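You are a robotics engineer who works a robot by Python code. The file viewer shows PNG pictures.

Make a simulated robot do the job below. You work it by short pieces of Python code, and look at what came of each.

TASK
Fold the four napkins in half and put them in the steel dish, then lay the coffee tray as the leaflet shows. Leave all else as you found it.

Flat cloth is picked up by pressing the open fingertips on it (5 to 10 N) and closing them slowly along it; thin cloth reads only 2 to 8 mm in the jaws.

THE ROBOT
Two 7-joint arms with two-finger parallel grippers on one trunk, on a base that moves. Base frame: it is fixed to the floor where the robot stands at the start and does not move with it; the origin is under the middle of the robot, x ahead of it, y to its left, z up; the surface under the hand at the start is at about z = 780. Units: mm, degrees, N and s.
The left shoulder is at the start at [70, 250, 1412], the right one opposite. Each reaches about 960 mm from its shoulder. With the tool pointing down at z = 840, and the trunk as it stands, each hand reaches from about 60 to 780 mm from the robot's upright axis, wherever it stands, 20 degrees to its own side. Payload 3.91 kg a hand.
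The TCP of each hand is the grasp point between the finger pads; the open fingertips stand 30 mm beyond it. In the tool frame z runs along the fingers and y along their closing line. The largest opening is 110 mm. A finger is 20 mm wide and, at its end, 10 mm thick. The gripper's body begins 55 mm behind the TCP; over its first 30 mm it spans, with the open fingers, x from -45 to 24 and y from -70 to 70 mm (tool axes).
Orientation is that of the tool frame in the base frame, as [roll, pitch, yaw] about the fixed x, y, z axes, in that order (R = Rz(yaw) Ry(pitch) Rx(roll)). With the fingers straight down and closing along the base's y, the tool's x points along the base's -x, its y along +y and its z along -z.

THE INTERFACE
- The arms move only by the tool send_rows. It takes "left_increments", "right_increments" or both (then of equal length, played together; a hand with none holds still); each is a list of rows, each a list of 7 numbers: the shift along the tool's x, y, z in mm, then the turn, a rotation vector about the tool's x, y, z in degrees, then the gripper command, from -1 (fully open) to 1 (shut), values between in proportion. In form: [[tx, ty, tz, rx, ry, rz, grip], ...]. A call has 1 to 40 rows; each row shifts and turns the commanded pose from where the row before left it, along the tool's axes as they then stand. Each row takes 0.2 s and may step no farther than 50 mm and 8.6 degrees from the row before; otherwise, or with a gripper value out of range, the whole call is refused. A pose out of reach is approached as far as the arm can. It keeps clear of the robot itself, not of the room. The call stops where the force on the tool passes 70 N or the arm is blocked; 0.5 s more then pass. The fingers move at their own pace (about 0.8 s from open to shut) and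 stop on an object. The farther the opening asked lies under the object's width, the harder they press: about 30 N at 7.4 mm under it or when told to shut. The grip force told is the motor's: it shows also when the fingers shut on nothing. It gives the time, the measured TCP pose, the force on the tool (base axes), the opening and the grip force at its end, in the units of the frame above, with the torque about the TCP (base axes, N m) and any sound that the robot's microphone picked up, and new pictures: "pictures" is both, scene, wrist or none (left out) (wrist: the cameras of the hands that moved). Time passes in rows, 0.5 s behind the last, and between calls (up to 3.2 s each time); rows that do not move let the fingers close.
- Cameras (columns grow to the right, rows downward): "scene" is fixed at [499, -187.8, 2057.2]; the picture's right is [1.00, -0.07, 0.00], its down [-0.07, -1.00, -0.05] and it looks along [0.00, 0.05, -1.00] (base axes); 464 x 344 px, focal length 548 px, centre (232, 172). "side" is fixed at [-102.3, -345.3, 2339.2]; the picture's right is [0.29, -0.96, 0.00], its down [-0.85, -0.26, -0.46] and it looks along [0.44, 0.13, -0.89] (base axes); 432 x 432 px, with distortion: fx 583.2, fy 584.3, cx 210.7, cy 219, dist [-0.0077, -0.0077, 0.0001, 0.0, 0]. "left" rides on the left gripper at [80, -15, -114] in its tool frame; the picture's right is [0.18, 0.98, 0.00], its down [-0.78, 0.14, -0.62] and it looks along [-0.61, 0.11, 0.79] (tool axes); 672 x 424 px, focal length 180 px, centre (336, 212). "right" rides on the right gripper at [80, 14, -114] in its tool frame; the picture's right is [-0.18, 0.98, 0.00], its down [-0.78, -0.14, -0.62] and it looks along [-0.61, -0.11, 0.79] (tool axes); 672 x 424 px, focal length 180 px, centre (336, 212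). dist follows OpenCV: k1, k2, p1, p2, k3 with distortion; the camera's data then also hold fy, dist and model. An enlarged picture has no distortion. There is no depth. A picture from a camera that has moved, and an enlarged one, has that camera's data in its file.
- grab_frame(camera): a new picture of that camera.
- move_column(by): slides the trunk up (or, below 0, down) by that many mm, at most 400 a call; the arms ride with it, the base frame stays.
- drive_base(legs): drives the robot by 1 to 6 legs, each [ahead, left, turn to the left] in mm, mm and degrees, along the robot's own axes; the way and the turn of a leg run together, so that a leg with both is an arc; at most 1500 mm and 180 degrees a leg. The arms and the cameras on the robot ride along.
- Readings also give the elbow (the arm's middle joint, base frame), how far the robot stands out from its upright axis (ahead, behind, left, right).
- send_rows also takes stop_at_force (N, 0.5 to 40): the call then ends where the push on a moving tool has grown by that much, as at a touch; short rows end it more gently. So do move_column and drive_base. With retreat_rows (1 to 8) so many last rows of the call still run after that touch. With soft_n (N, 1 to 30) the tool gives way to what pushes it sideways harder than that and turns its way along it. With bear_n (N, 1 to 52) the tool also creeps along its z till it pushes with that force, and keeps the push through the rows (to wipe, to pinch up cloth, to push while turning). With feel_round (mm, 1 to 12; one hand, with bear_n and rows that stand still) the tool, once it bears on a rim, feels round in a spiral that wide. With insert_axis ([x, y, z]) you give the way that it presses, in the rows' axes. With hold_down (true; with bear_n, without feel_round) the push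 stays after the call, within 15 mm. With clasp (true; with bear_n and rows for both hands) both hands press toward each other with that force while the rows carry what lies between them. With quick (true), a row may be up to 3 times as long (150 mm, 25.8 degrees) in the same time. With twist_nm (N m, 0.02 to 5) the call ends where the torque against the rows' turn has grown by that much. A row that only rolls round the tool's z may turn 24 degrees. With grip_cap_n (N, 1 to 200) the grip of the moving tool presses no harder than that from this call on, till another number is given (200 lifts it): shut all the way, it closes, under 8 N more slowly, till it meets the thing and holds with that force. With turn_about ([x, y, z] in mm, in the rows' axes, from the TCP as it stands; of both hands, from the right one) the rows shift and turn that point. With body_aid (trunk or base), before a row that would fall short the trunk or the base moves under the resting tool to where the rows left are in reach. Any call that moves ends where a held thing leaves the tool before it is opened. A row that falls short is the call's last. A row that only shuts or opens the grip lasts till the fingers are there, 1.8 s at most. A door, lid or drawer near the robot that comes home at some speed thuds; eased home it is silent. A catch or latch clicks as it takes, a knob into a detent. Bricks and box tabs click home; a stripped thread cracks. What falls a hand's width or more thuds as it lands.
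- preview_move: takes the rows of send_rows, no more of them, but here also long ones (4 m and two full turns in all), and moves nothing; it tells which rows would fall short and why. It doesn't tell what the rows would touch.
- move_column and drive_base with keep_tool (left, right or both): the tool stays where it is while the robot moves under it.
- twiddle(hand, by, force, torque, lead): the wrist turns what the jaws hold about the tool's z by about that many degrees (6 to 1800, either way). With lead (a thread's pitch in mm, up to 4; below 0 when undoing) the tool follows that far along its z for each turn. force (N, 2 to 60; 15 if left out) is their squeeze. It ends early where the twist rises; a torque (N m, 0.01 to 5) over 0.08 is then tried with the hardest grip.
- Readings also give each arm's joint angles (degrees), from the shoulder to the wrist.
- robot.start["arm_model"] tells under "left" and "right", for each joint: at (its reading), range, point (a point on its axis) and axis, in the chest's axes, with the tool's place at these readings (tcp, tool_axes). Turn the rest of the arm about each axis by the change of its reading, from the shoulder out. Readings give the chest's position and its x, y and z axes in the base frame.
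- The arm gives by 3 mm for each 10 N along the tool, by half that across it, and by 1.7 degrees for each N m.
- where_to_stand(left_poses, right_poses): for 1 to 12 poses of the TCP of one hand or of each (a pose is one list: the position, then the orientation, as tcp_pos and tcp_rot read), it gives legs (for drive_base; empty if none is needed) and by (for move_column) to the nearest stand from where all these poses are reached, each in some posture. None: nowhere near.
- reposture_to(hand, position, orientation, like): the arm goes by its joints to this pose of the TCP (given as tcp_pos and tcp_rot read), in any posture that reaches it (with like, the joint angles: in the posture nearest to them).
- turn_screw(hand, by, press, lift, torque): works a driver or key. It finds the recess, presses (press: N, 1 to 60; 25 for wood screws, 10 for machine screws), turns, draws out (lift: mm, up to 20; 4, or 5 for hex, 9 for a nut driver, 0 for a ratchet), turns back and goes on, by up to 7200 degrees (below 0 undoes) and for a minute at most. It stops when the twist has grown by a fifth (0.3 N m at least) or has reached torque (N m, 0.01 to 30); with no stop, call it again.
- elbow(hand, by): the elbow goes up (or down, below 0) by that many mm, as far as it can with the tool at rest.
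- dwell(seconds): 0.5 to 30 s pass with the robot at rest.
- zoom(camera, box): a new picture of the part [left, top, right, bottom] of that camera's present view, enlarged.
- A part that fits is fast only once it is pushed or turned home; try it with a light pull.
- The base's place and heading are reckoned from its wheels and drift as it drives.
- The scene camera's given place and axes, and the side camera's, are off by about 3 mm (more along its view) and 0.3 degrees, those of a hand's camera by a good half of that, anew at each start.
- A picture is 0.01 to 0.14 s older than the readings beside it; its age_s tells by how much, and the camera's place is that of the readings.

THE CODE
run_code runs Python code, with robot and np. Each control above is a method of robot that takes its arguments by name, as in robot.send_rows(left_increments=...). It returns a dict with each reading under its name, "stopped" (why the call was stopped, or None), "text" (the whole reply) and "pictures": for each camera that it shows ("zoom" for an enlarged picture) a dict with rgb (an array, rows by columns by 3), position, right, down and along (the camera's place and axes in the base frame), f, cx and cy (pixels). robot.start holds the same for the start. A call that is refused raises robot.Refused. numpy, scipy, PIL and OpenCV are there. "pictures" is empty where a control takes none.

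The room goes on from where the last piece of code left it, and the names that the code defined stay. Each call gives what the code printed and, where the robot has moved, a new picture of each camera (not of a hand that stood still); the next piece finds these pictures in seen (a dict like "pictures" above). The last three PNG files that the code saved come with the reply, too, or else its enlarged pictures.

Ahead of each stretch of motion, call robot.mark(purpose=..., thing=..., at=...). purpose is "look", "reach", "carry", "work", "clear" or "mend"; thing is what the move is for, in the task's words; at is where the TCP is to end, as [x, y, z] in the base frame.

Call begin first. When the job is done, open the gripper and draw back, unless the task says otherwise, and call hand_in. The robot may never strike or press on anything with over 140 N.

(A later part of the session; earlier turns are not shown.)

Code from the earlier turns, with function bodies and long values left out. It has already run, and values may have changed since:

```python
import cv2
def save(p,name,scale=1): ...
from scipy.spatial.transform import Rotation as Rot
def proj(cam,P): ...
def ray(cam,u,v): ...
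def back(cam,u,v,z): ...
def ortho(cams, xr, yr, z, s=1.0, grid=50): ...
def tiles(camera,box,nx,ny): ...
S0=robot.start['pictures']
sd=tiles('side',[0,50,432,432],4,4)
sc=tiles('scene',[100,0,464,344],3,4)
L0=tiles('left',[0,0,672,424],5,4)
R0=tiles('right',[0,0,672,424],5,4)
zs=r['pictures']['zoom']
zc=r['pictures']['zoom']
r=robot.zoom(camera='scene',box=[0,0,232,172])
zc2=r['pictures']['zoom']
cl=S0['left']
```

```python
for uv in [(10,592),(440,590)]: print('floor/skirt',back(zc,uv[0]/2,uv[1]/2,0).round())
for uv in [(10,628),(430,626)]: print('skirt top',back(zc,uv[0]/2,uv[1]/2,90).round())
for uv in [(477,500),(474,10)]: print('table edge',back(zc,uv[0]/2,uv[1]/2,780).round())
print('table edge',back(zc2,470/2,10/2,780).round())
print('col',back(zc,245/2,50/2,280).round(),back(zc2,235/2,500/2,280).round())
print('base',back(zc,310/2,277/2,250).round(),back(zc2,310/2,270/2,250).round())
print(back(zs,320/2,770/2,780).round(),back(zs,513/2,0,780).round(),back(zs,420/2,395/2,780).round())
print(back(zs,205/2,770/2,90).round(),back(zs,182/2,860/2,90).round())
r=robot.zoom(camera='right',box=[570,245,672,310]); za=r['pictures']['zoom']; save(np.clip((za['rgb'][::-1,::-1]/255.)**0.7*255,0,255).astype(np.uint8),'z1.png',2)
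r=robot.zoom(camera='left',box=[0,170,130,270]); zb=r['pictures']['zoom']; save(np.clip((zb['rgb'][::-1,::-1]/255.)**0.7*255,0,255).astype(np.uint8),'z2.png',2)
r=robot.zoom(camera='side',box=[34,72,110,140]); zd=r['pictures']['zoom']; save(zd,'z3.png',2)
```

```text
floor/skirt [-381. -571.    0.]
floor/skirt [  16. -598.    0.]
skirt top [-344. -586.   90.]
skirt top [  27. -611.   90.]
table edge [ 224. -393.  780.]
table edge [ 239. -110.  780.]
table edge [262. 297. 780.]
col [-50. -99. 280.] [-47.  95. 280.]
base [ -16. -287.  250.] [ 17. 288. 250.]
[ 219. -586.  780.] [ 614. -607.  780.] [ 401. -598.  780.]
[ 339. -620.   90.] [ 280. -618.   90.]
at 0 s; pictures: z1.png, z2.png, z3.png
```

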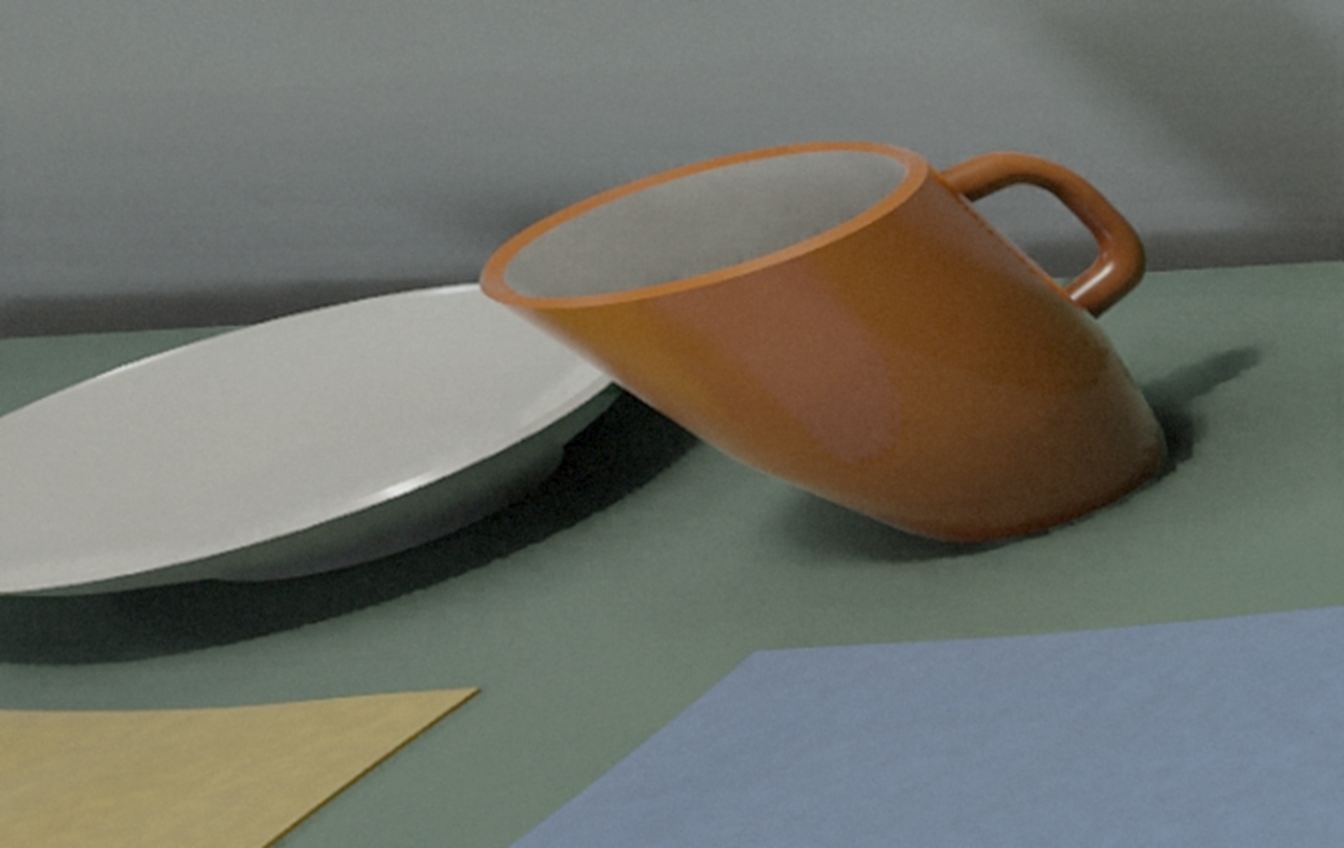

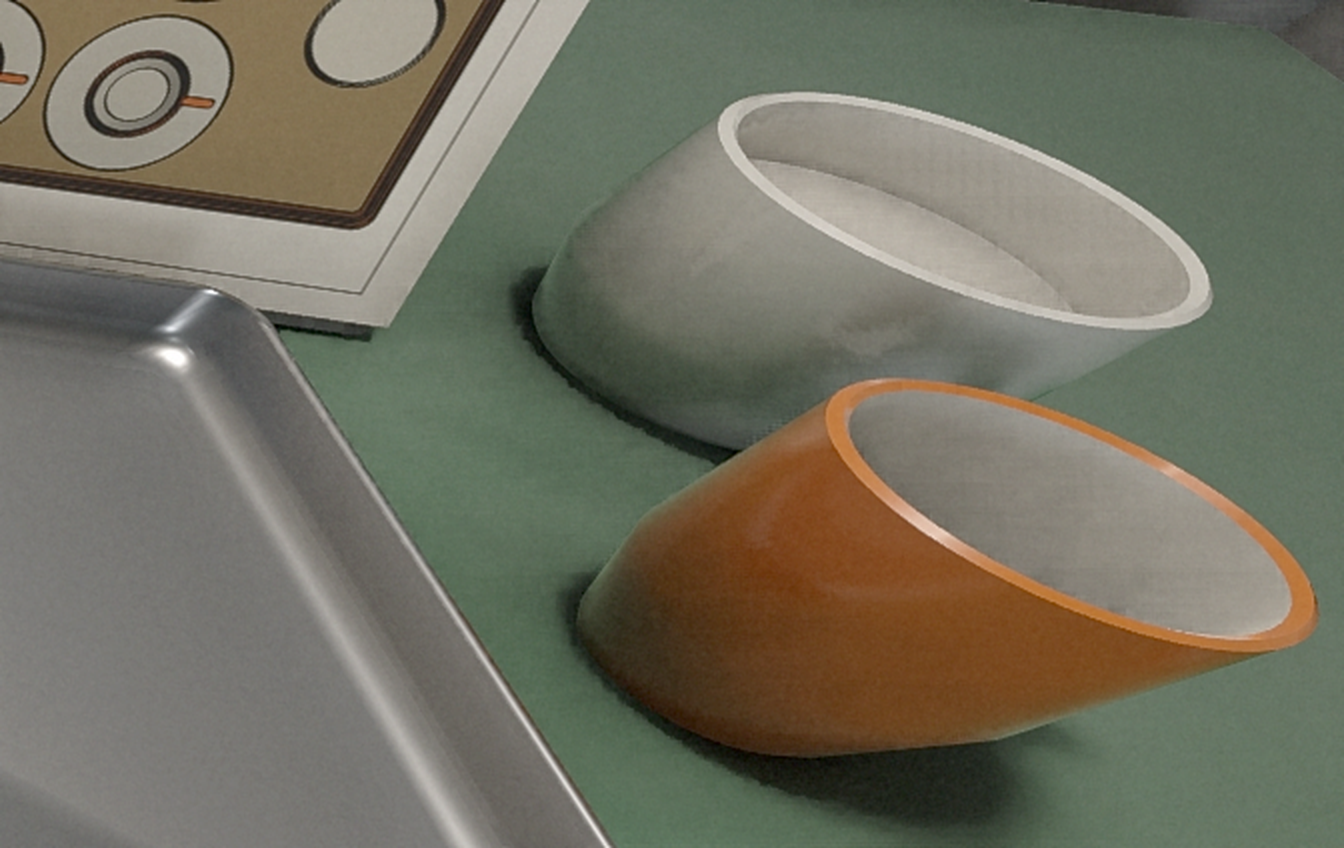

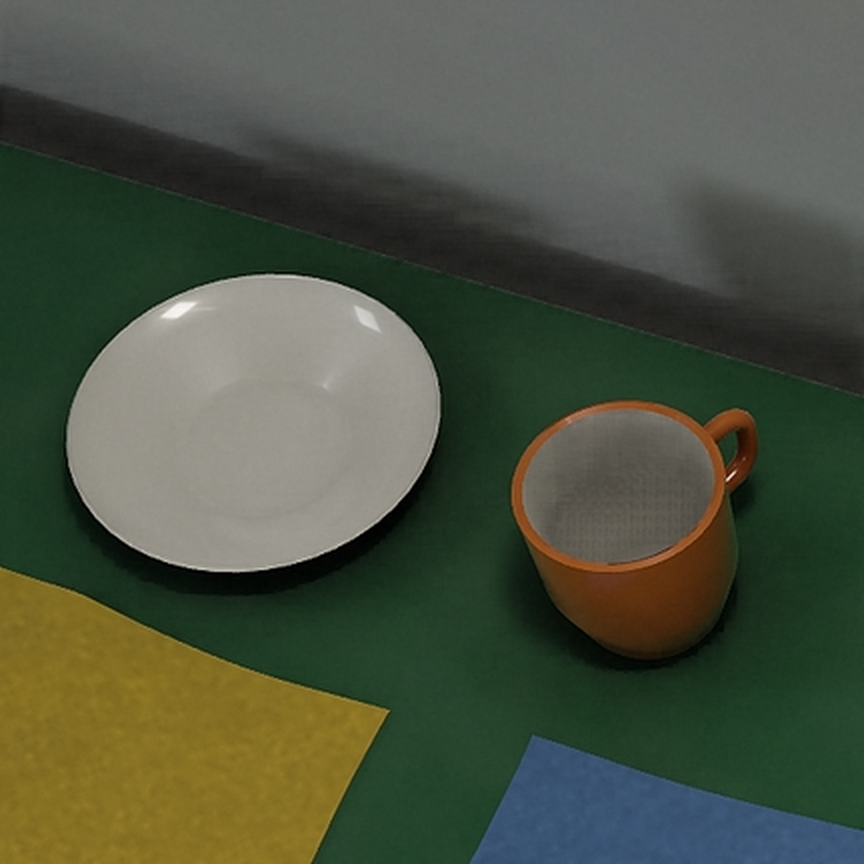

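```python
from scipy.spatial.transform import Slerp
ST={k:v for k,v in robot.start.items()}
def upd(r):
    for k,v in r.items():
        if k not in('pictures','text'): ST[k]=v
    return r
def RM(e): return Rot.from_euler('xyz',e,degrees=True)
def pose(h): return np.array(ST[h+'_tcp_pos'],float),RM(ST[h+'_tcp_rot'])
def down(yaw,tilt=0,tdir=0):
    # fingers down, tool x at yaw; fingertips lean by tilt toward heading tdir
    ax=np.array([np.sin(np.radians(tdir)),-np.cos(np.radians(tdir)),0])
    return Rot.from_rotvec(ax*np.radians(tilt))*RM([180,0,yaw])
def eul(R): return R.as_euler('xyz',degrees=True)
def gw(w): return float(np.clip(1-2*w/110.,-1,1))
GR={'left':-1.,'right':-1.}
def dense(h,wps,n=400,blend=40,start=None):
    p0,R0=start if start else pose(h)
    P=[p0];Rs=[R0];G=[GR[h]]
    for w in wps:
        P.append(np.array(w[0],float) if w[0] is not None else P[-1]); Rs.append(w[1] if len(w)>1 and w[1] is not None else Rs[-1]); G.append(w[2] if len(w)>2 and w[2] is not None else G[-1])
    return np.array(P),Rs,np.array(G)
def plan(paths,v=40,w=7.0,blend=35,acc=14,start={}):
    # paths: {hand:[(pos,R,grip),...]} equal counts; returns rows per hand
    D={h:dense(h,wp,start=start.get(h)) for h,wp in paths.items()}
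    m=len(next(iter(D.values()))[0])
    vs=np.broadcast_to(np.asarray(v,float),(m-1,)) 
    L=np.zeros(m-1)
    for h,(P,Rs,G) in D.items():
        for i in range(m-1):
            L[i]=max(L[i],np.linalg.norm(P[i+1]-P[i]),np.degrees((Rs[i].inv()*Rs[i+1]).magnitude())*vs[i]/w,1e-3)
    S=np.r_[0,np.cumsum(L)]
    ss=np.linspace(0,S[-1],1500);ds=ss[1]-ss[0]
    vl=vs[np.clip(np.searchsorted(S,ss,side='right')-1,0,m-2)].copy()
    vl[0]=vl[-1]=min(2.,vs.min())
    for i in range(1,len(ss)): vl[i]=min(vl[i],np.sqrt(vl[i-1]**2+2*acc*ds))
    for i in range(len(ss)-2,-1,-1): vl[i]=min(vl[i],np.sqrt(vl[i+1]**2+2*acc*ds))
    tt=np.r_[0,np.cumsum(ds/((vl[1:]+vl[:-1])/2))]
    N=max(1,int(np.ceil(tt[-1])));sk=np.interp(np.linspace(0,tt[-1],N+1),tt,ss)
    def weights(s):
        W=np.array([np.interp(s,S,np.eye(m)[i]) for i in range(m)])
        for i in range(1,m-1):
            b=min(blend,L[i-1]*.5,L[i]*.5)
            if abs(s-S[i])<b:
                u=(s-S[i]+b)/(2*b);e=np.eye(m)
                A=e[i]+(e[i-1]-e[i])*b/L[i-1];C=e[i]+(e[i+1]-e[i])*b/L[i]
                W=(1-u)**2*A+2*u*(1-u)*e[i]+u*u*C
        return W
    out={};PO={}
    for h,(P,Rs,G) in D.items():
        rows=[];pp,RR=P[0],Rs[0];PO[h]=[]
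        for s in sk[1:]:
            W=weights(s);p=W@P;g=float(np.clip(W@G,-1,1))
            R=Rs[0];cum=np.cumsum(W[::-1])[::-1]
            for i in range(1,m): R=R*Rot.from_rotvec((Rs[i-1].inv()*Rs[i]).as_rotvec()*cum[i])
            rows.append([*RR.inv().apply(p-pp),*np.degrees((RR.inv()*R).as_rotvec()),g]);pp,RR=p,R;PO[h].append((p,R))
        out[h+'_increments']=[[float(x) for x in r_] for r_ in rows]
    plan.poses=PO
    return out
def brief(r,hs=('left','right')):
    s='t %.1f stopped %s base %s chest z %.0f'%(ST['t'],r.get('stopped'),ST['robot x, y, heading'],ST['chest position'][2])
    for h in hs: s+='\n %s %s %s F %s M %s w %s gf %s elbow %s q %s'%tuple([h]+[ST[h+k] for k in('_tcp_pos','_tcp_rot','_wrist_force','_moment','_gripper_width','_grip_force','_elbow','_joint angles')])
    print(s)
def send(rows,quiet=False,**kw):
    n=len(next(iter(rows.values())))
    for a in range(0,n,40):
        r=upd(robot.send_rows(**{k:v_[a:a+40] for k,v_ in rows.items()},**kw))
        for k,v_ in rows.items(): GR[k.split('_')[0]]=v_[a:a+40][-1][6]
        if r['stopped']: break
    if quiet: brief(r,[k.split('_')[0] for k in rows])
    else: print(r['text'])
    return r
def P6(p,R): return [*map(float,p),*map(float,eul(R))]
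D90=down(87)
print(eul(D90),down(87,30,-3).apply([0,0,1]))
lp=[P6((422,375,810),D90),P6((715,365,810),D90),P6((715,20,920),D90),P6((570,25,820),down(87,30,-3))]
rp=[P6((412,190,810),D90),P6((700,185,810),D90),P6((705,-165,920),D90),P6((560,-160,820),down(87,30,-3))]
print(robot.where_to_stand(left_poses=lp,right_poses=rp))
lp2=[P6((438,655,810),D90),P6((728,650,810),D90)]
rp2=[P6((425,470,810),D90),P6((718,465,810),D90)]
print(robot.where_to_stand(left_poses=lp2,right_poses=rp2))
print(robot.where_to_stand(left_poses=lp+lp2,right_poses=rp+rp2))
rows=plan({'left':[((422-90,375-100,880),D90,gw(60))],'right':[((412-90,190-100,880),D90,gw(60))]})
print(len(rows['left_increments']),robot.preview_move(**rows))
```

```text
[180.   0.  87.] [ 0.49931477 -0.02616798 -0.8660254 ]
{'stopped': None, 'text': 'legs: [[150.0, 150.0, 0.0]]\nby: -200.0', 'legs': [[150.0, 150.0, 0.0]], 'by': -200.0, 'pictures': {}}
{'stopped': None, 'text': 'legs: [[150.0, 300.0, 0.0], [0.0, 0.0, 15.0]]\nby: -200.0', 'legs': [[150.0, 300.0, 0.0], [0.0, 0.0, 15.0]], 'by': -200.0, 'pictures': {}}
{'stopped': None, 'text': 'legs: None\nby: None', 'legs': None, 'by': None, 'pictures': {}}
16 {'stopped': None, 'text': 'every row is in reach', 'every row is in reach': '', 'pictures': {}}
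at 0 s; pictures: scene, side
```

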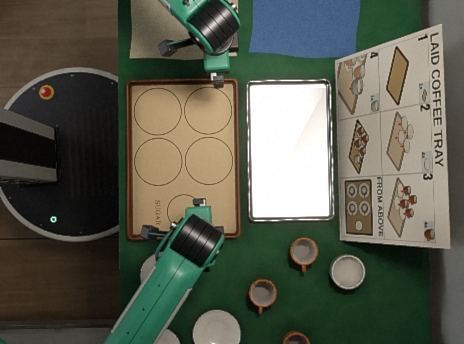

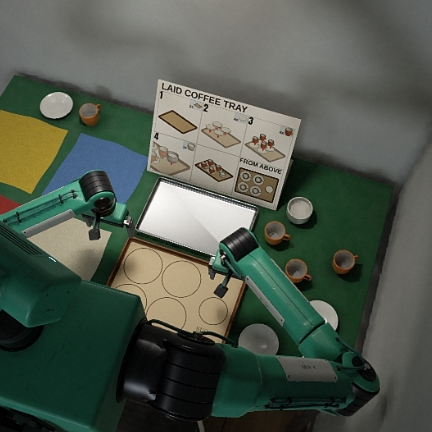

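```python
AM=robot.start['arm_model']
def fk(h,q):
    m=AM[h];R=Rot.identity();t=np.zeros(3);pts=[];axs=[]
    for i in range(7):
        pt=np.array(m['point'][i]);ax=np.array(m['axis'][i]);ax=ax/np.linalg.norm(ax)
        pts.append(R.apply(pt)+t);axs.append(R.apply(ax))
        Ri=Rot.from_rotvec(ax*np.radians(q[i]-m['at'][i]));t=R.apply(pt-Ri.apply(pt))+t;R=R*Ri
    return R.apply(m['tcp'])+t,R*Rot.from_matrix(np.array(m['tool_axes']).T),np.array(pts),np.array(axs)
def longrows(h,wps,off=(0,0,0),g=0.):
    pp,RR=pose(h);rows=[]
    for p,R in wps:
        p=np.array(p,float)-np.array(off)
        rows.append([*map(float,RR.inv().apply(p-pp)),*map(float,np.degrees((RR.inv()*R).as_rotvec())),g]);pp,RR=p,R
    return rows
T30=down(87,30,-3)
def trial(off,first):
    Lw=[(first[0][:2]+(880,),D90),(first[0],D90),(first[0][:2]+(980,),D90),((725,20,940),D90),((600,25,830),T30)]
    Rw=[(first[1][:2]+(880,),D90),(first[1],D90),(first[1][:2]+(980,),D90),((715,-165,940),D90),((590,-160,830),T30)]
    return robot.preview_move(left_increments=longrows('left',Lw,off),right_increments=longrows('right',Rw,off))['text']
for off in [(100,110,0),(100,110,-80),(120,110,-80),(120,130,-150)]:
    print(off,'beige',trial(off,[(422,375,810),(412,190,810)]))
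    print(off,'blue',trial(off,[(715,365,810),(700,185,810)]))
def trial2(off,first):
    Lw=[(first[0][:2]+(880,),D90),(first[0],D90),(first[0][:2]+(980,),D90)]
    Rw=[(first[1][:2]+(880,),D90),(first[1],D90),(first[1][:2]+(980,),D90)]
    return robot.preview_move(left_increments=longrows('left',Lw,off),right_increments=longrows('right',Rw,off))['text']
for off in [(100,380,-80),(120,380,-80),(120,400,-150)]:
    print(off,'red',trial2(off,[(438,655,810),(425,470,810)]))
    print(off,'yellow',trial2(off,[(728,650,810),(718,465,810)]))
```

```text
(100, 110, 0) beige right hand would fall short: row 5 (row 5: joint 5 at its end (1 is at the shoulder); short by 14.0 mm and 3.0 degrees; another posture of the arm reaches the last pose; with body_aid the robot looks for a place from which the rows are in reach)
(100, 110, 0) blue right hand would fall short: row 5 (row 5: joint 5 at its end (1 is at the shoulder); short by 17.0 mm and 3.0 degrees; another posture of the arm reaches the last pose; with body_aid the robot looks for a place from which the rows are in reach)
(100, 110, -80) beige every row is in reach
(100, 110, -80) blue every row is in reach
(120, 110, -80) beige right hand would fall short: row 5 (row 5: joint 5 at its end (1 is at the shoulder); short by 4.0 mm and 1.0 degrees; another posture of the arm reaches the last pose; with body_aid the robot looks for a place from which the rows are in reach)
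(120, 110, -80) blue right hand would fall short: row 5 (row 5: joint 5 at its end (1 is at the shoulder); short by 7.0 mm and 1.0 degrees; another posture of the arm reaches the last pose; with body_aid the robot looks for a place from which the rows are in reach)
(120, 130, -150) beige left hand would fall short: row 3 (row 3: joint 4 at its end (1 is at the shoulder); short by 63.0 mm and 0.0 degrees; another posture of the arm reaches the last pose; with body_aid the robot looks for a place from which the rows are in reach)
(120, 130, -150) blue every row is in reach
(100, 380, -80) red every row is in reach
(100, 380, -80) yellow every row is in reach
(120, 380, -80) red every row is in reach
(120, 380, -80) yellow every row is in reach
(120, 400, -150) red left hand would fall short: row 3 (row 3: joint 4 at its end (1 is at the shoulder); short by 33.0 mm and 0.0 degrees; the last pose is in reach with the trunk moved by 50.0 mm; with body_aid the robot looks for a place from which the rows are in reach)
(120, 400, -150) yellow every row is in reach
at 0 s; pictures: scene, side
```

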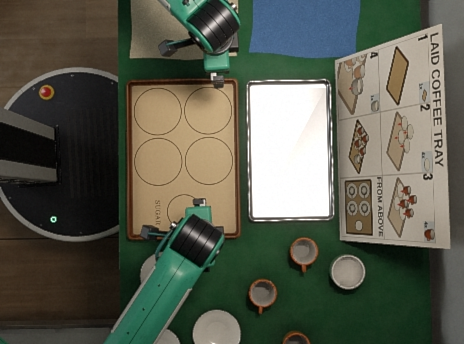

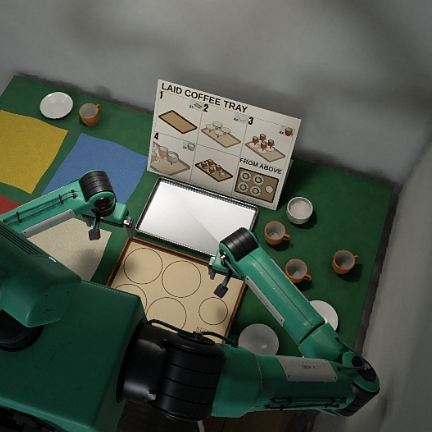

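```python
from scipy.optimize import least_squares
from scipy.ndimage import map_coordinates, gaussian_filter, gaussian_filter1d
def zoom_at(camera,cam,P,rad,minbox=None):
    # enlarged picture around the world point P
    pts=np.array([np.array(P)+rad*np.array(d) for d in [(1,0,0),(-1,0,0),(0,1,0),(0,-1,0),(.7,.7,0),(-.7,.7,0),(.7,-.7,0),(-.7,-.7,0)]])
    uv,_=proj(cam,pts);W,H={'scene':(464,344),'side':(432,432)}.get(camera,(672,424))
    b=[int(max(0,uv[:,0].min()-1)),int(max(0,uv[:,1].min()-1)),int(min(W,uv[:,0].max()+2)),int(min(H,uv[:,1].max()+2))]
    return robot.zoom(camera=camera,box=b)['pictures']['zoom']
def sample(cam,P,ch):
    uv,_=proj(cam,P);h,w=ch.shape
    return map_coordinates(ch,[uv[...,1]-.5,uv[...,0]-.5],order=1,cval=np.nan)
def fitc(xy):
    c=xy.mean(0);A=np.c_[2*xy,np.ones(len(xy))];s=np.linalg.lstsq(A,(xy**2).sum(1),rcond=None)[0]
    return s[:2],np.sqrt(s[2]+s[:2]@s[:2])
def circle(cam,c,z,r,mode,band=9,tol=.6,angs=None,seed=0):
    rgb=cam['rgb'].astype(float)
    ch={'dark':rgb.mean(2),'white':np.log(rgb[...,0]+8),'orange':(rgb[...,0]-rgb[...,1])/(rgb.sum(2)+20)}[mode]
    ch=gaussian_filter(ch,.7);c=np.array(c,float)
    for it,bd in enumerate((band,3)):
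        a=np.radians(np.arange(0,360,3) if angs is None else angs);rr=r+np.arange(-bd,bd,.05)
        P=np.stack([c[0]+np.cos(a)[:,None]*rr,c[1]+np.sin(a)[:,None]*rr,np.full((len(a),len(rr)),z)],-1)
        v=sample(cam,P,ch);ok=~np.isnan(v).any(1);v=gaussian_filter1d(np.nan_to_num(v),4,axis=1)
        s=-gaussian_filter1d(v,6,axis=1) if mode=='dark' else -np.gradient(v,axis=1)
        k=s.argmax(1);xy=P[np.arange(len(a)),k,:2][ok&(k>2)&(k<len(rr)-3)]
        rng=np.random.default_rng(seed);best=None
        for _ in range(400):
            try: cc,r2=fitc(xy[rng.choice(len(xy),3,replace=False)])
            except Exception: continue
            if abs(r2-r)>bd*.7: continue
            m=abs(np.linalg.norm(xy-cc,axis=1)-r2)<tol
            if best is None or m.sum()>best.sum(): best=m
        c,r=fitc(xy[best])
    return c,r,np.c_[xy[best],np.full(best.sum(),z)]
OBJ={'c1':((458,25),787,55.3,'dark'),'c2':((452,-92),787,55.3,'dark'),'c3':((340,31),787,55.3,'dark'),'c4':((334,-86),787,55.3,'dark'),'cs':((385,-204),787,39,'dark'),
 's1':((328,-346),798,54,'white'),'s2':((441,-486),798,54,'white'),'s3':((304,-514),798,54,'white'),'s4':((912,496),798,54,'white'),
 'u1':((648,-311),838,30,'orange'),'u2':((552,-398),838,30,'orange'),'u3':((617,-520),838,30,'orange'),'u4':((897,370),838,30,'orange'),'b':((745,-365),830,37,'white')}
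VIS={'scene':['c1','c2','c3','c4','cs','s2','u1','u2','b'],'side':['c1','c2','cs','s1','s4','u1','u2','u3','u4','b'],'left':['c1','c2','u1','b'],'right':['c1','c2','cs','s1','s2','s3','u4','s4']}
SH={'scene':(0,0),'side':(9,3),'left':(0,0),'right':(0,0)}
OBS=[];ims=[]
for cn,names in VIS.items():
    for n in names:
        c,z,r,mode=OBJ[n];c=np.array(c)+SH[cn]
        zc_=zoom_at(cn,S0[cn],(*c,z),r+20)
        try:
            cc,rr,pts=circle(zc_,c,z,r,mode,band=12)
        except Exception as e: print(cn,n,'fail');continue
        print(cn,n,cc.round(1),round(rr,2),len(pts));OBS.append((cn,n,zc_,pts))
        o=ortho(zc_,(c[0]-70,c[0]+70),(c[1]-70,c[1]+70),z,1.5,0)
        for p in pts: cv2.circle(o,(int((c[1]+70-p[1])*1.5),int((c[0]+70-p[0])*1.5)),1,(0,0,255),-1)
        cv2.putText(o,cn+' '+n,(2,12),0,.45,(255,255,0),1);ims.append(cv2.resize(o,(210,210)))
while len(ims)%7: ims.append(ims[0]*0)
save(np.vstack([np.hstack(ims[i:i+7]) for i in range(0,len(ims),7)]),'o1.png')
BZ0=[robot.zoom(camera='scene',box=b)['pictures']['zoom'] for b in ([10,65,90,125],[15,190,95,250])]
```

```text
scene c1 [458.3  23.5] 54.99 117
scene c2 [452. -94.] 54.94 120
scene c3 [340.9  29.7] 54.98 120
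scene c4 [334.6 -87.8] 54.93 120
scene cs [ 387.  -207.3] 39.03 69
scene s2 [ 442.8 -488.9] 54.05 75
scene u1 [ 650.  -313.3] 30.36 119
scene u2 [ 552.1 -398. ] 30.34 118
scene b [ 745.3 -366.2] 37.19 117
side c1 [465.5  28.2] 55.33 120
side c2 [459.2 -89.9] 55.26 120
side cs [ 393.9 -203.8] 39.24 120
side s1 [ 339.5 -346.8] 54.03 86
side s4 [920. 495.] 54.42 120
side u1 [ 658.4 -309.9] 30.41 114
side u2 [ 560.1 -395.1] 30.29 112
side u3 [ 625.3 -517.1] 30.38 98
side u4 [901.9 365.3] 30.49 99
side b [ 755.8 -362.4] 37.26 120
left c1 [457.3  21.7] 55.64 120
left c2 [451.  -97.4] 55.74 120
left u1 [ 652.8 -322.3] 31.58 69
left b [ 756.  -384.7] 38.6 92
right c1 [453.8  29.2] 55.09 120
right c2 [447.9 -88.6] 54.91 120
right cs [ 383.4 -202. ] 38.96 120
right s1 [ 329.4 -344.3] 53.91 102
right s2 [ 440.2 -482.3] 53.76 120
right s3 [ 304.1 -511.8] 53.89 108
right u4 [886.2 365.4] 29.6 75
right s4 [904.6 497.3] 56.23 46
at 0 s; pictures: o1.png
```

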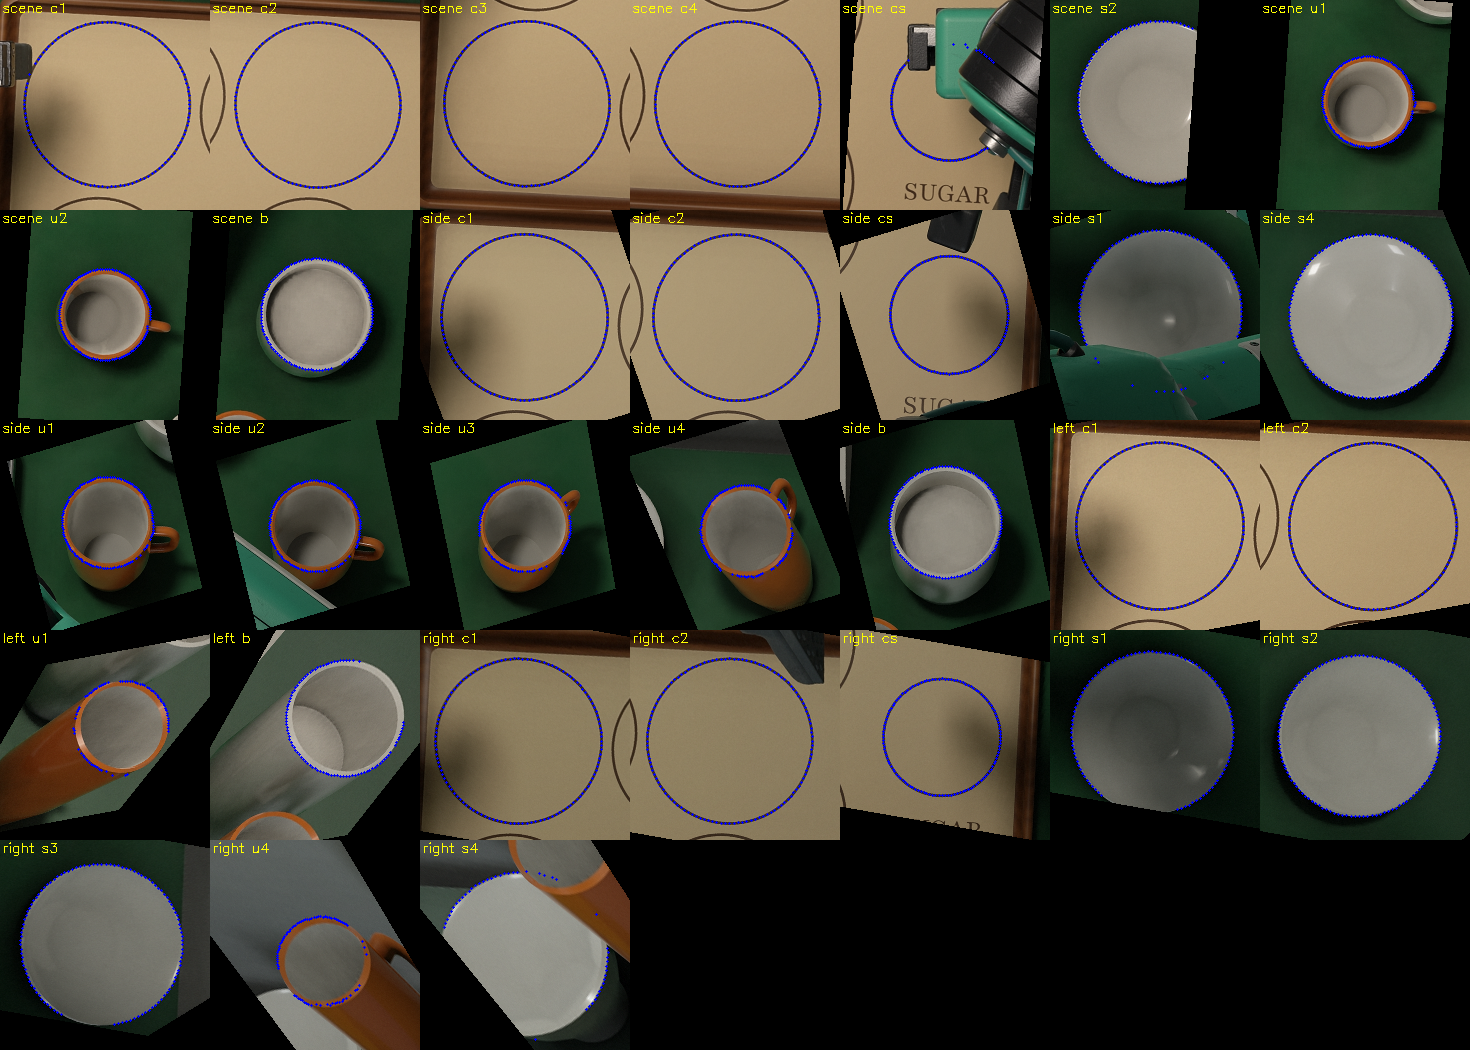

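```python
def corr(cam,d):
    c=dict(cam);R=Rot.from_rotvec(np.radians(d[3:]))
    c['position']=np.array(cam['position'])+d[:3]
    for k in('right','down','along'): c[k]=R.apply(np.array(cam[k]))
    return c
def backN(cam,uv,z):
    a=(uv[:,0]-cam['cx'])/cam['f'];b=(uv[:,1]-cam['cy'])/cam['f']
    d=np.asarray(cam['along'])+a[:,None]*np.asarray(cam['right'])+b[:,None]*np.asarray(cam['down'])
    p=np.asarray(cam['position']);return p+d*((z-p[2])/d[:,2])[:,None]
def inv_proj(cam,P):
    M=np.array([cam['right'],cam['down'],cam['along']]).T
    q=np.linalg.solve(M,(P-cam['position']).T).T
    return np.c_[cam['cx']+cam['f']*q[:,0]/q[:,2],cam['cy']+cam['f']*q[:,1]/q[:,2]]
cams=['scene','side','left','right'];names=list(OBJ);grp={n:('cs' if n=='cs' else n[0]) for n in names};G=['c','cs','s','u','b']
UV=[(cn,n,z_,inv_proj(z_,p)) for cn,n,z_,p in OBS]
def unpack(x):
    C={c:x[6*i:6*i+6] for i,c in enumerate(cams)};k=24
    XY={n:x[k+2*i:k+2*i+2] for i,n in enumerate(names)};k+=2*len(names)
    Z=dict(zip(['c','s','u','b'],x[k:k+4]));Z['cs']=Z['c'];Rr=dict(zip(G,x[k+4:]))
    return C,XY,Z,Rr
def res(x):
    C,XY,Z,Rr=unpack(x);o=[]
    for cn,n,z_,uv in UV:
        p=backN(corr(z_,C[cn]),uv,Z[grp[n]]);s=.25 if n[0]=='c' else .5
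        if (cn,n) in[('right','s4'),('right','u4'),('left','u1'),('left','b')]: s=1.5
        o.append((np.linalg.norm(p[:,:2]-XY[n],axis=1)-Rr[grp[n]])/s/3)
    for c in cams: o.append(C[c]/(np.array([3,3,5,.3,.3,.3]) if c in('scene','side') else np.array([3,3,3,.3,.3,.3])))
    return np.concatenate(o)
x0=np.r_[np.zeros(24),np.concatenate([OBJ[n][0] for n in names]),787,798,838,830,55,39,54,30,37]
s=least_squares(res,x0,loss='soft_l1');CC,XY,ZZ,RRr=unpack(s.x)
for c in cams: print(c,CC[c].round(2))
print({n:v.round(1).tolist() for n,v in XY.items()});print(ZZ,RRr,np.std(s.fun))
save(np.hstack([BZ0[0]['rgb'],BZ0[1]['rgb']]),'z1.png')
```

```text
scene [ 0.34 -0.04  1.    0.06  0.11  0.09]
side [-0.58  1.41 -2.72 -0.13  0.23  0.01]
left [-0.61  1.04 -1.23  0.19  0.07  0.09]
right [ 0.87 -3.31  1.97 -0.19 -0.13 -0.13]
{'c1': [455.9, 24.6], 'c2': [449.8, -92.9], 'c3': [338.5, 30.7], 'c4': [332.4, -86.8], 'cs': [385.0, -206.3], 's1': [330.7, -348.6], 's2': [441.4, -487.4], 's3': [304.9, -516.5], 's4': [905.8, 487.3], 'u1': [648.2, -311.8], 'u2': [550.5, -396.6], 'u3': [615.5, -518.1], 'u4': [888.7, 359.1], 'b': [742.7, -364.0]}
{'c': np.float64(788.4074976558443), 's': np.float64(800.323588539243), 'u': np.float64(839.3131593686232), 'b': np.float64(835.3266002195809), 'cs': np.float64(788.4074976558443)} {'c': np.float64(54.97677700051913), 'cs': np.float64(39.034278412815596), 's': np.float64(53.9737422268738), 'u': np.float64(30.24685475437608), 'b': np.float64(36.98365165379511)} 0.10362081774716576
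at 0 s; pictures: z1.png
```

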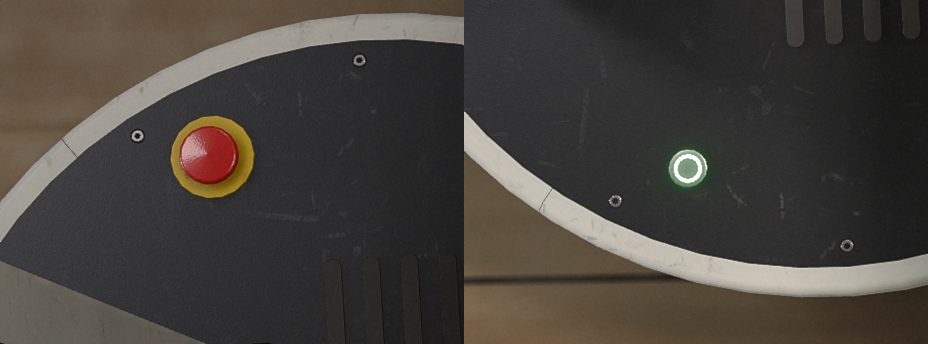

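```python
cL=[corr(c,CC['left']) for c in L0];cR=[corr(c,CC['right']) for c in R0];cS=[corr(c,CC['scene']) for c in sc];cD=[corr(c,CC['side']) for c in sd]
xr,yr=(250,900),(100,720)
a=[ortho(c,xr,yr,783.5,1.2,50) for c in(cL,cR,cS,cD)]
save(np.vstack([np.hstack(a[:2]),np.hstack(a[2:])]),'o1.png')
xr,yr=(500,800),(-300,130)
for z in (803,):
    a=[ortho(c,xr,yr,z,1.7,50) for c in(cL,cR,cS,cD)]
save(np.vstack([np.hstack(a[:2]),np.hstack(a[2:])]),'o2.png')
```

```text
at 0 s; pictures: o1.png, o2.png
```

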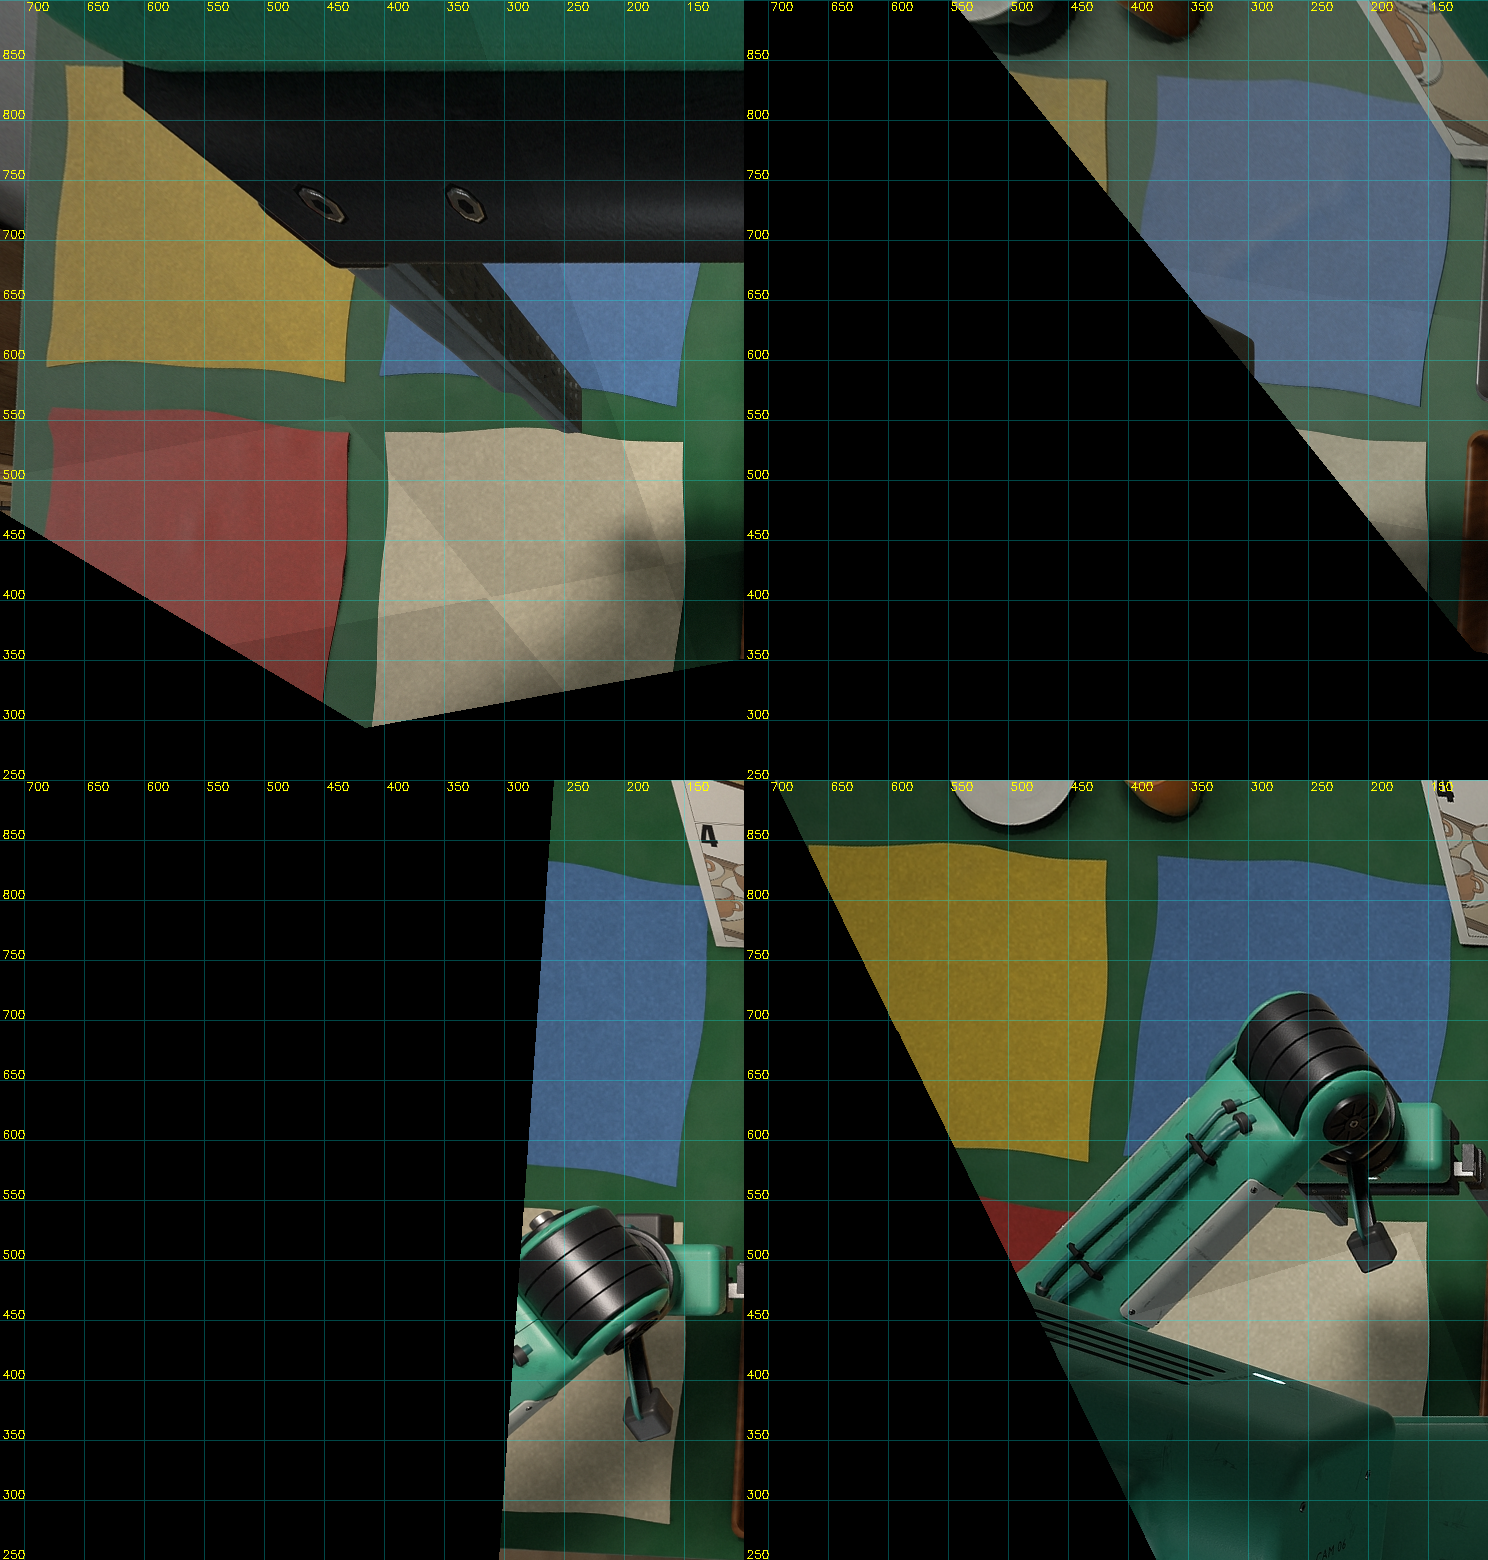

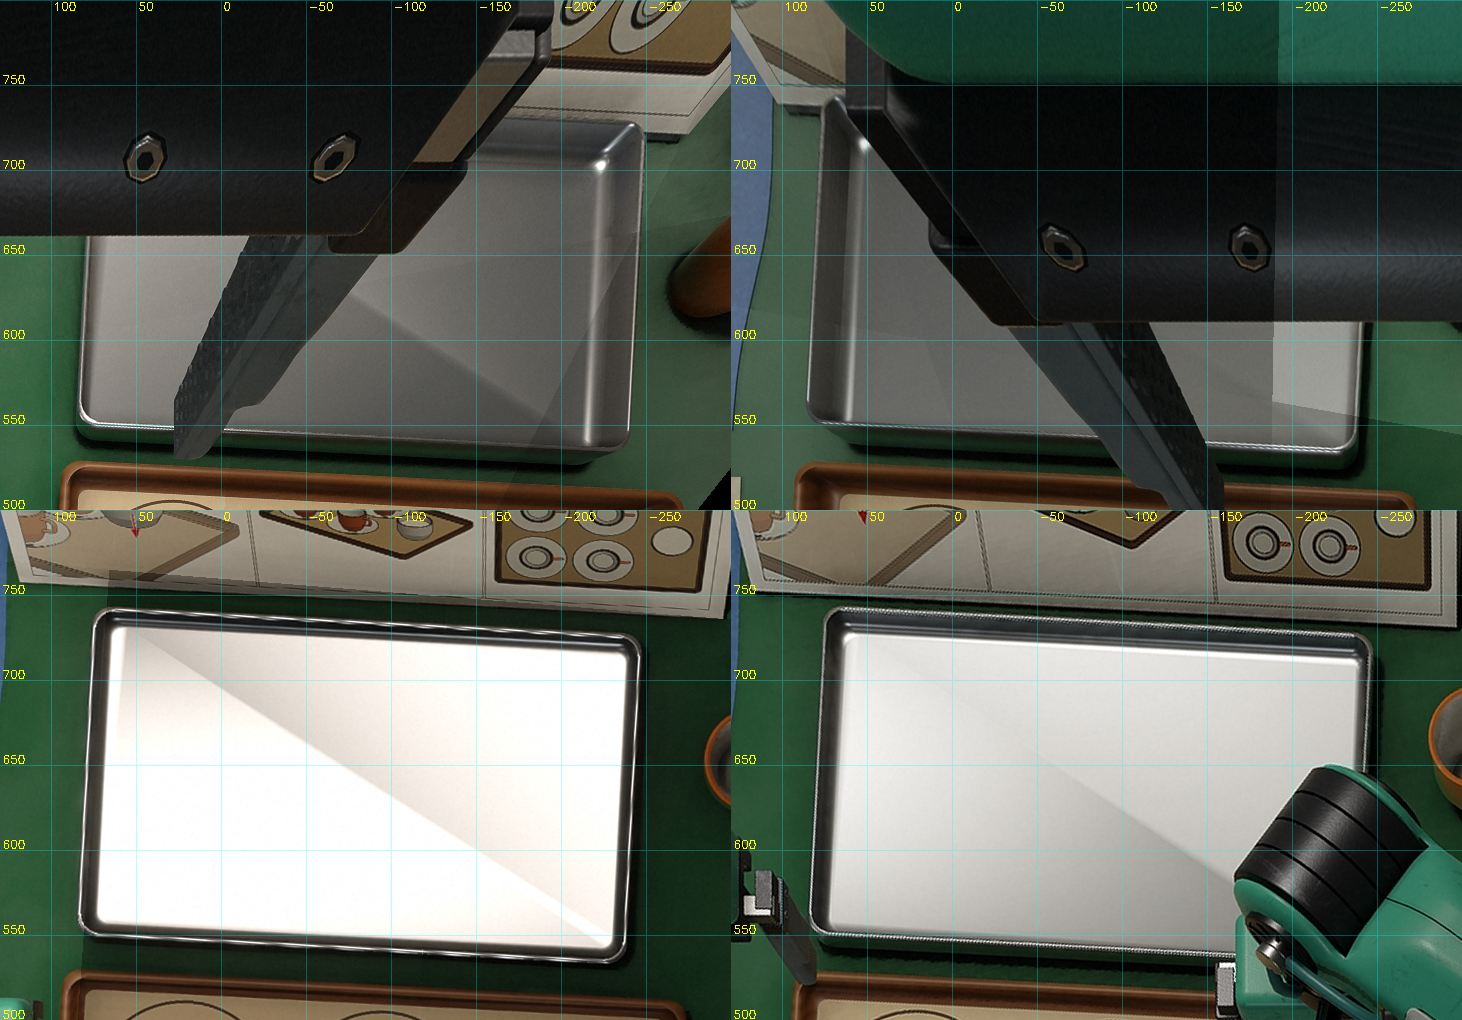

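```python
robot.mark(purpose='reach',thing='beige napkin',at=[414,369,815])
r=upd(robot.drive_base(legs=[[100,113,0]]));brief(r)
P1={h:robot.grab_frame(camera=h)['pictures'][h] for h in('left','right')}
def locate(camera,names,cam=None,off=(0,0),band=14,show=True,zs=None):
    cam=cam or robot.grab_frame(camera=camera)['pictures'][camera];out={};ims=[]
    for n in names:
        c=XY[n]+np.array(off);g=grp[n];z=ZZ[g] if zs is None else zs;r_=RRr[g]
        try:
            z_=zoom_at(camera,cam,(*c,z),r_+22)
            if camera in('scene','side'): z_=corr(z_,CC[camera])
            cc,rr,pts=circle(z_,c,z,r_,OBJ[n][3],band=band)
        except Exception as e: print(camera,n,'fail',e);continue
        C=np.array(z_['position']);k=r_/rr;P=C+(np.r_[cc,z]-C)*k
        print(camera,n,'at',cc.round(1),'r',round(rr,2),'n',len(pts),'d',(cc-XY[n]).round(1),'by size',P.round(1));out[n]=(cc,rr,P,z_,pts)
    return out
locate('right',['c2','c4','cs'],P1['right']);
locate('left',['c1'],P1['left']);
```

```text
t 2.0 stopped None base [102.9, 112.7, 0.3] chest z 1412
 left [586.7, 225.5, 940.8] [-179.9, 0.1, -179.9] F [-0.1, 0.0, 0.0] M [0.0, -0.02, -0.01] w 110.0 gf 0.2 elbow [343.9, 505.0, 1080.9] q [26.0, 23.1, -49.7, 101.5, 34.8, -100.2, 51.1]
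 right [531.4, -135.3, 947.7] [179.8, -0.1, -179.6] F [0.0, 0.1, 0.0] M [-0.02, 0.01, 0.0] w 110.0 gf 0.0 elbow [295.9, -423.1, 1161.0] q [24.4, 47.8, -54.0, 114.5, -132.9, 88.6, -127.1]
right c2 at [448.3 -90. ] r 54.6 n 98 d [-1.5  2.9] by size [448.3 -89.8 786.5]
right c4 fail all the input arrays must have same number of dimensions, but the array at index 0 has 3 dimension(s) and the array at index 1 has 2 dimension(s)
right cs at [ 384.3 -202.8] r 38.69 n 64 d [-0.7  3.5] by size [ 383.7 -203.5  786. ]
left c1 at [455.9  20.2] r 55.7 n 38 d [ 0.  -4.4] by size [456.6  22.7 791.8]
at 2 s; pictures: scene, right, left, side, 139_zoom.png, 140_zoom.png, 141_zoom.png
```

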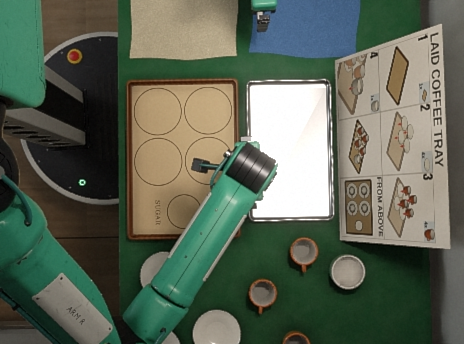

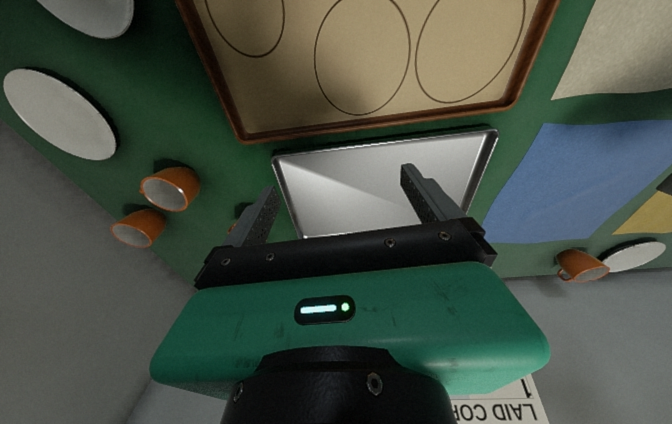

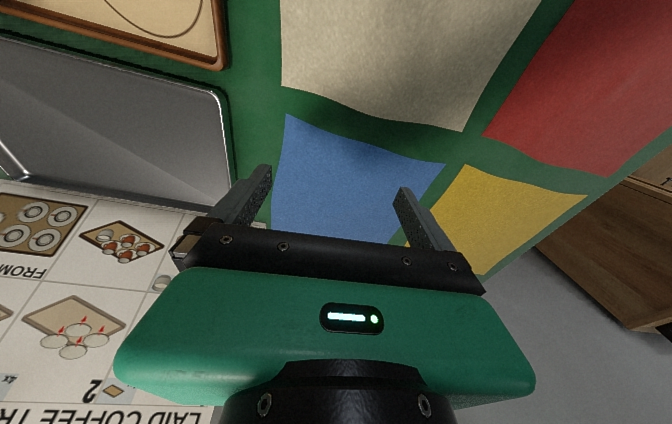

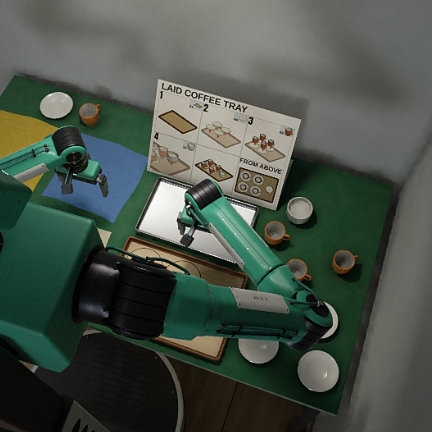

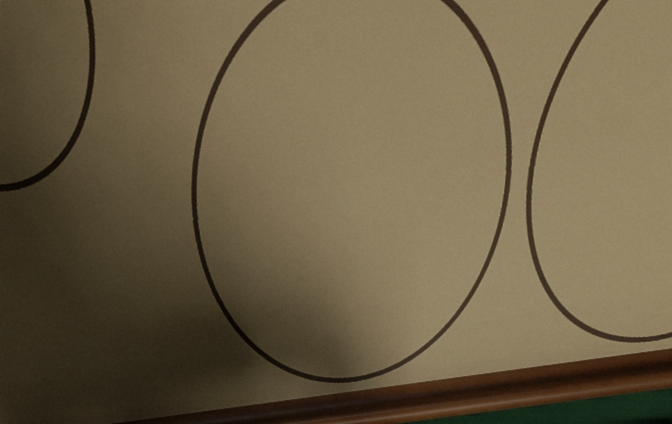

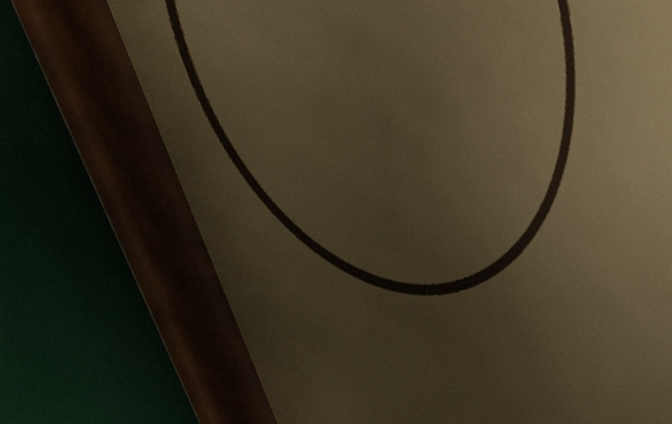

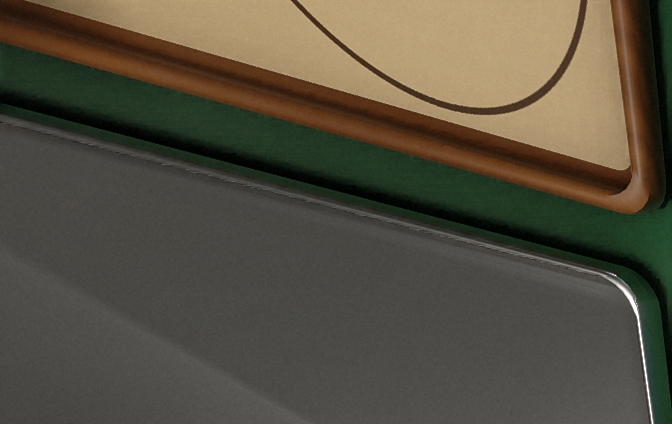

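```python
r=upd(robot.move_column(by=-70));brief(r)
D88=down(88)
rows=plan({'left':[((414,371,845),D88,gw(60))],'right':[((407,185,845),D88,gw(60))]})
print(robot.preview_move(**rows)['text'])
r=send(rows)
L1=tiles('left',[0,0,672,300],4,2);R1=tiles('right',[0,0,672,300],4,2)
xr,yr=(250,580),(100,470)
save(np.hstack([ortho(c,xr,yr,783,2,50) for c in(L1,R1)]),'o1.png')
```

```text
t 3.5 stopped None base [102.8, 112.5, 0.3] chest z 1342
 left [586.7, 225.2, 871.5] [-179.9, 0.1, -179.9] F [0.0, -0.1, 0.1] M [0.01, 0.0, 0.0] w 110.0 gf 0.1 elbow [344.0, 505.1, 1012.1] q [26.1, 23.1, -49.7, 101.6, 34.8, -100.2, 51.2]
 right [531.0, -135.8, 877.9] [179.8, -0.2, -179.6] F [0.2, 0.2, -0.1] M [-0.02, 0.03, 0.0] w 110.0 gf 0.1 elbow [296.2, -423.0, 1091.2] q [24.5, 47.8, -54.0, 114.4, -132.9, 88.6, -127.1]
every row is in reach
t: 7.8
left_tcp_pos: [413.7, 372.2, 844.6]
left_tcp_rot: [-179.8, 0.2, 88.1]
left_wrist_force: [0.0, 0.2, 0.1]
left_moment: [-0.02, 0.0, 0.0]
left_gripper_width: 60.1
left_grip_force: 0.0
left_joint angles: [21.2, 58.5, -69.6, 125.2, 39.3, -77.0, -25.8]
left_elbow: [256.0, 693.0, 1134.2]
right_tcp_pos: [406.9, 185.6, 845.7]
right_tcp_rot: [-179.9, 0.1, 88.0]
right_wrist_force: [0.1, 0.1, 0.1]
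right_moment: [-0.01, 0.0, 0.0]
right_gripper_width: 60.1
right_grip_force: 0.0
right_joint angles: [35.4, 9.7, -87.6, 104.7, -144.2, 95.5, 3.1]
right_elbow: [400.2, -185.1, 1017.9]
left joints allow a turn about the tool's z of: [160.0, -270.0]
right joints allow a turn about the tool's z of: [190.0, -220.0]
trunk travel left (down, up): [-777.0, 163.0]
robot x, y, heading: [102.8, 112.6, 0.3]
stands out: [380.0, 290.0, 660.0, 360.0]
chest position: [101.7, 113.4, 1341.4]
chest axes: [[1.0, 0.0014, -0.0024], [-0.0015, 1.0, -0.0013], [0.0024, 0.0013, 1.0]]
at 8 s; pictures: scene, right, left, side, o1.png
```

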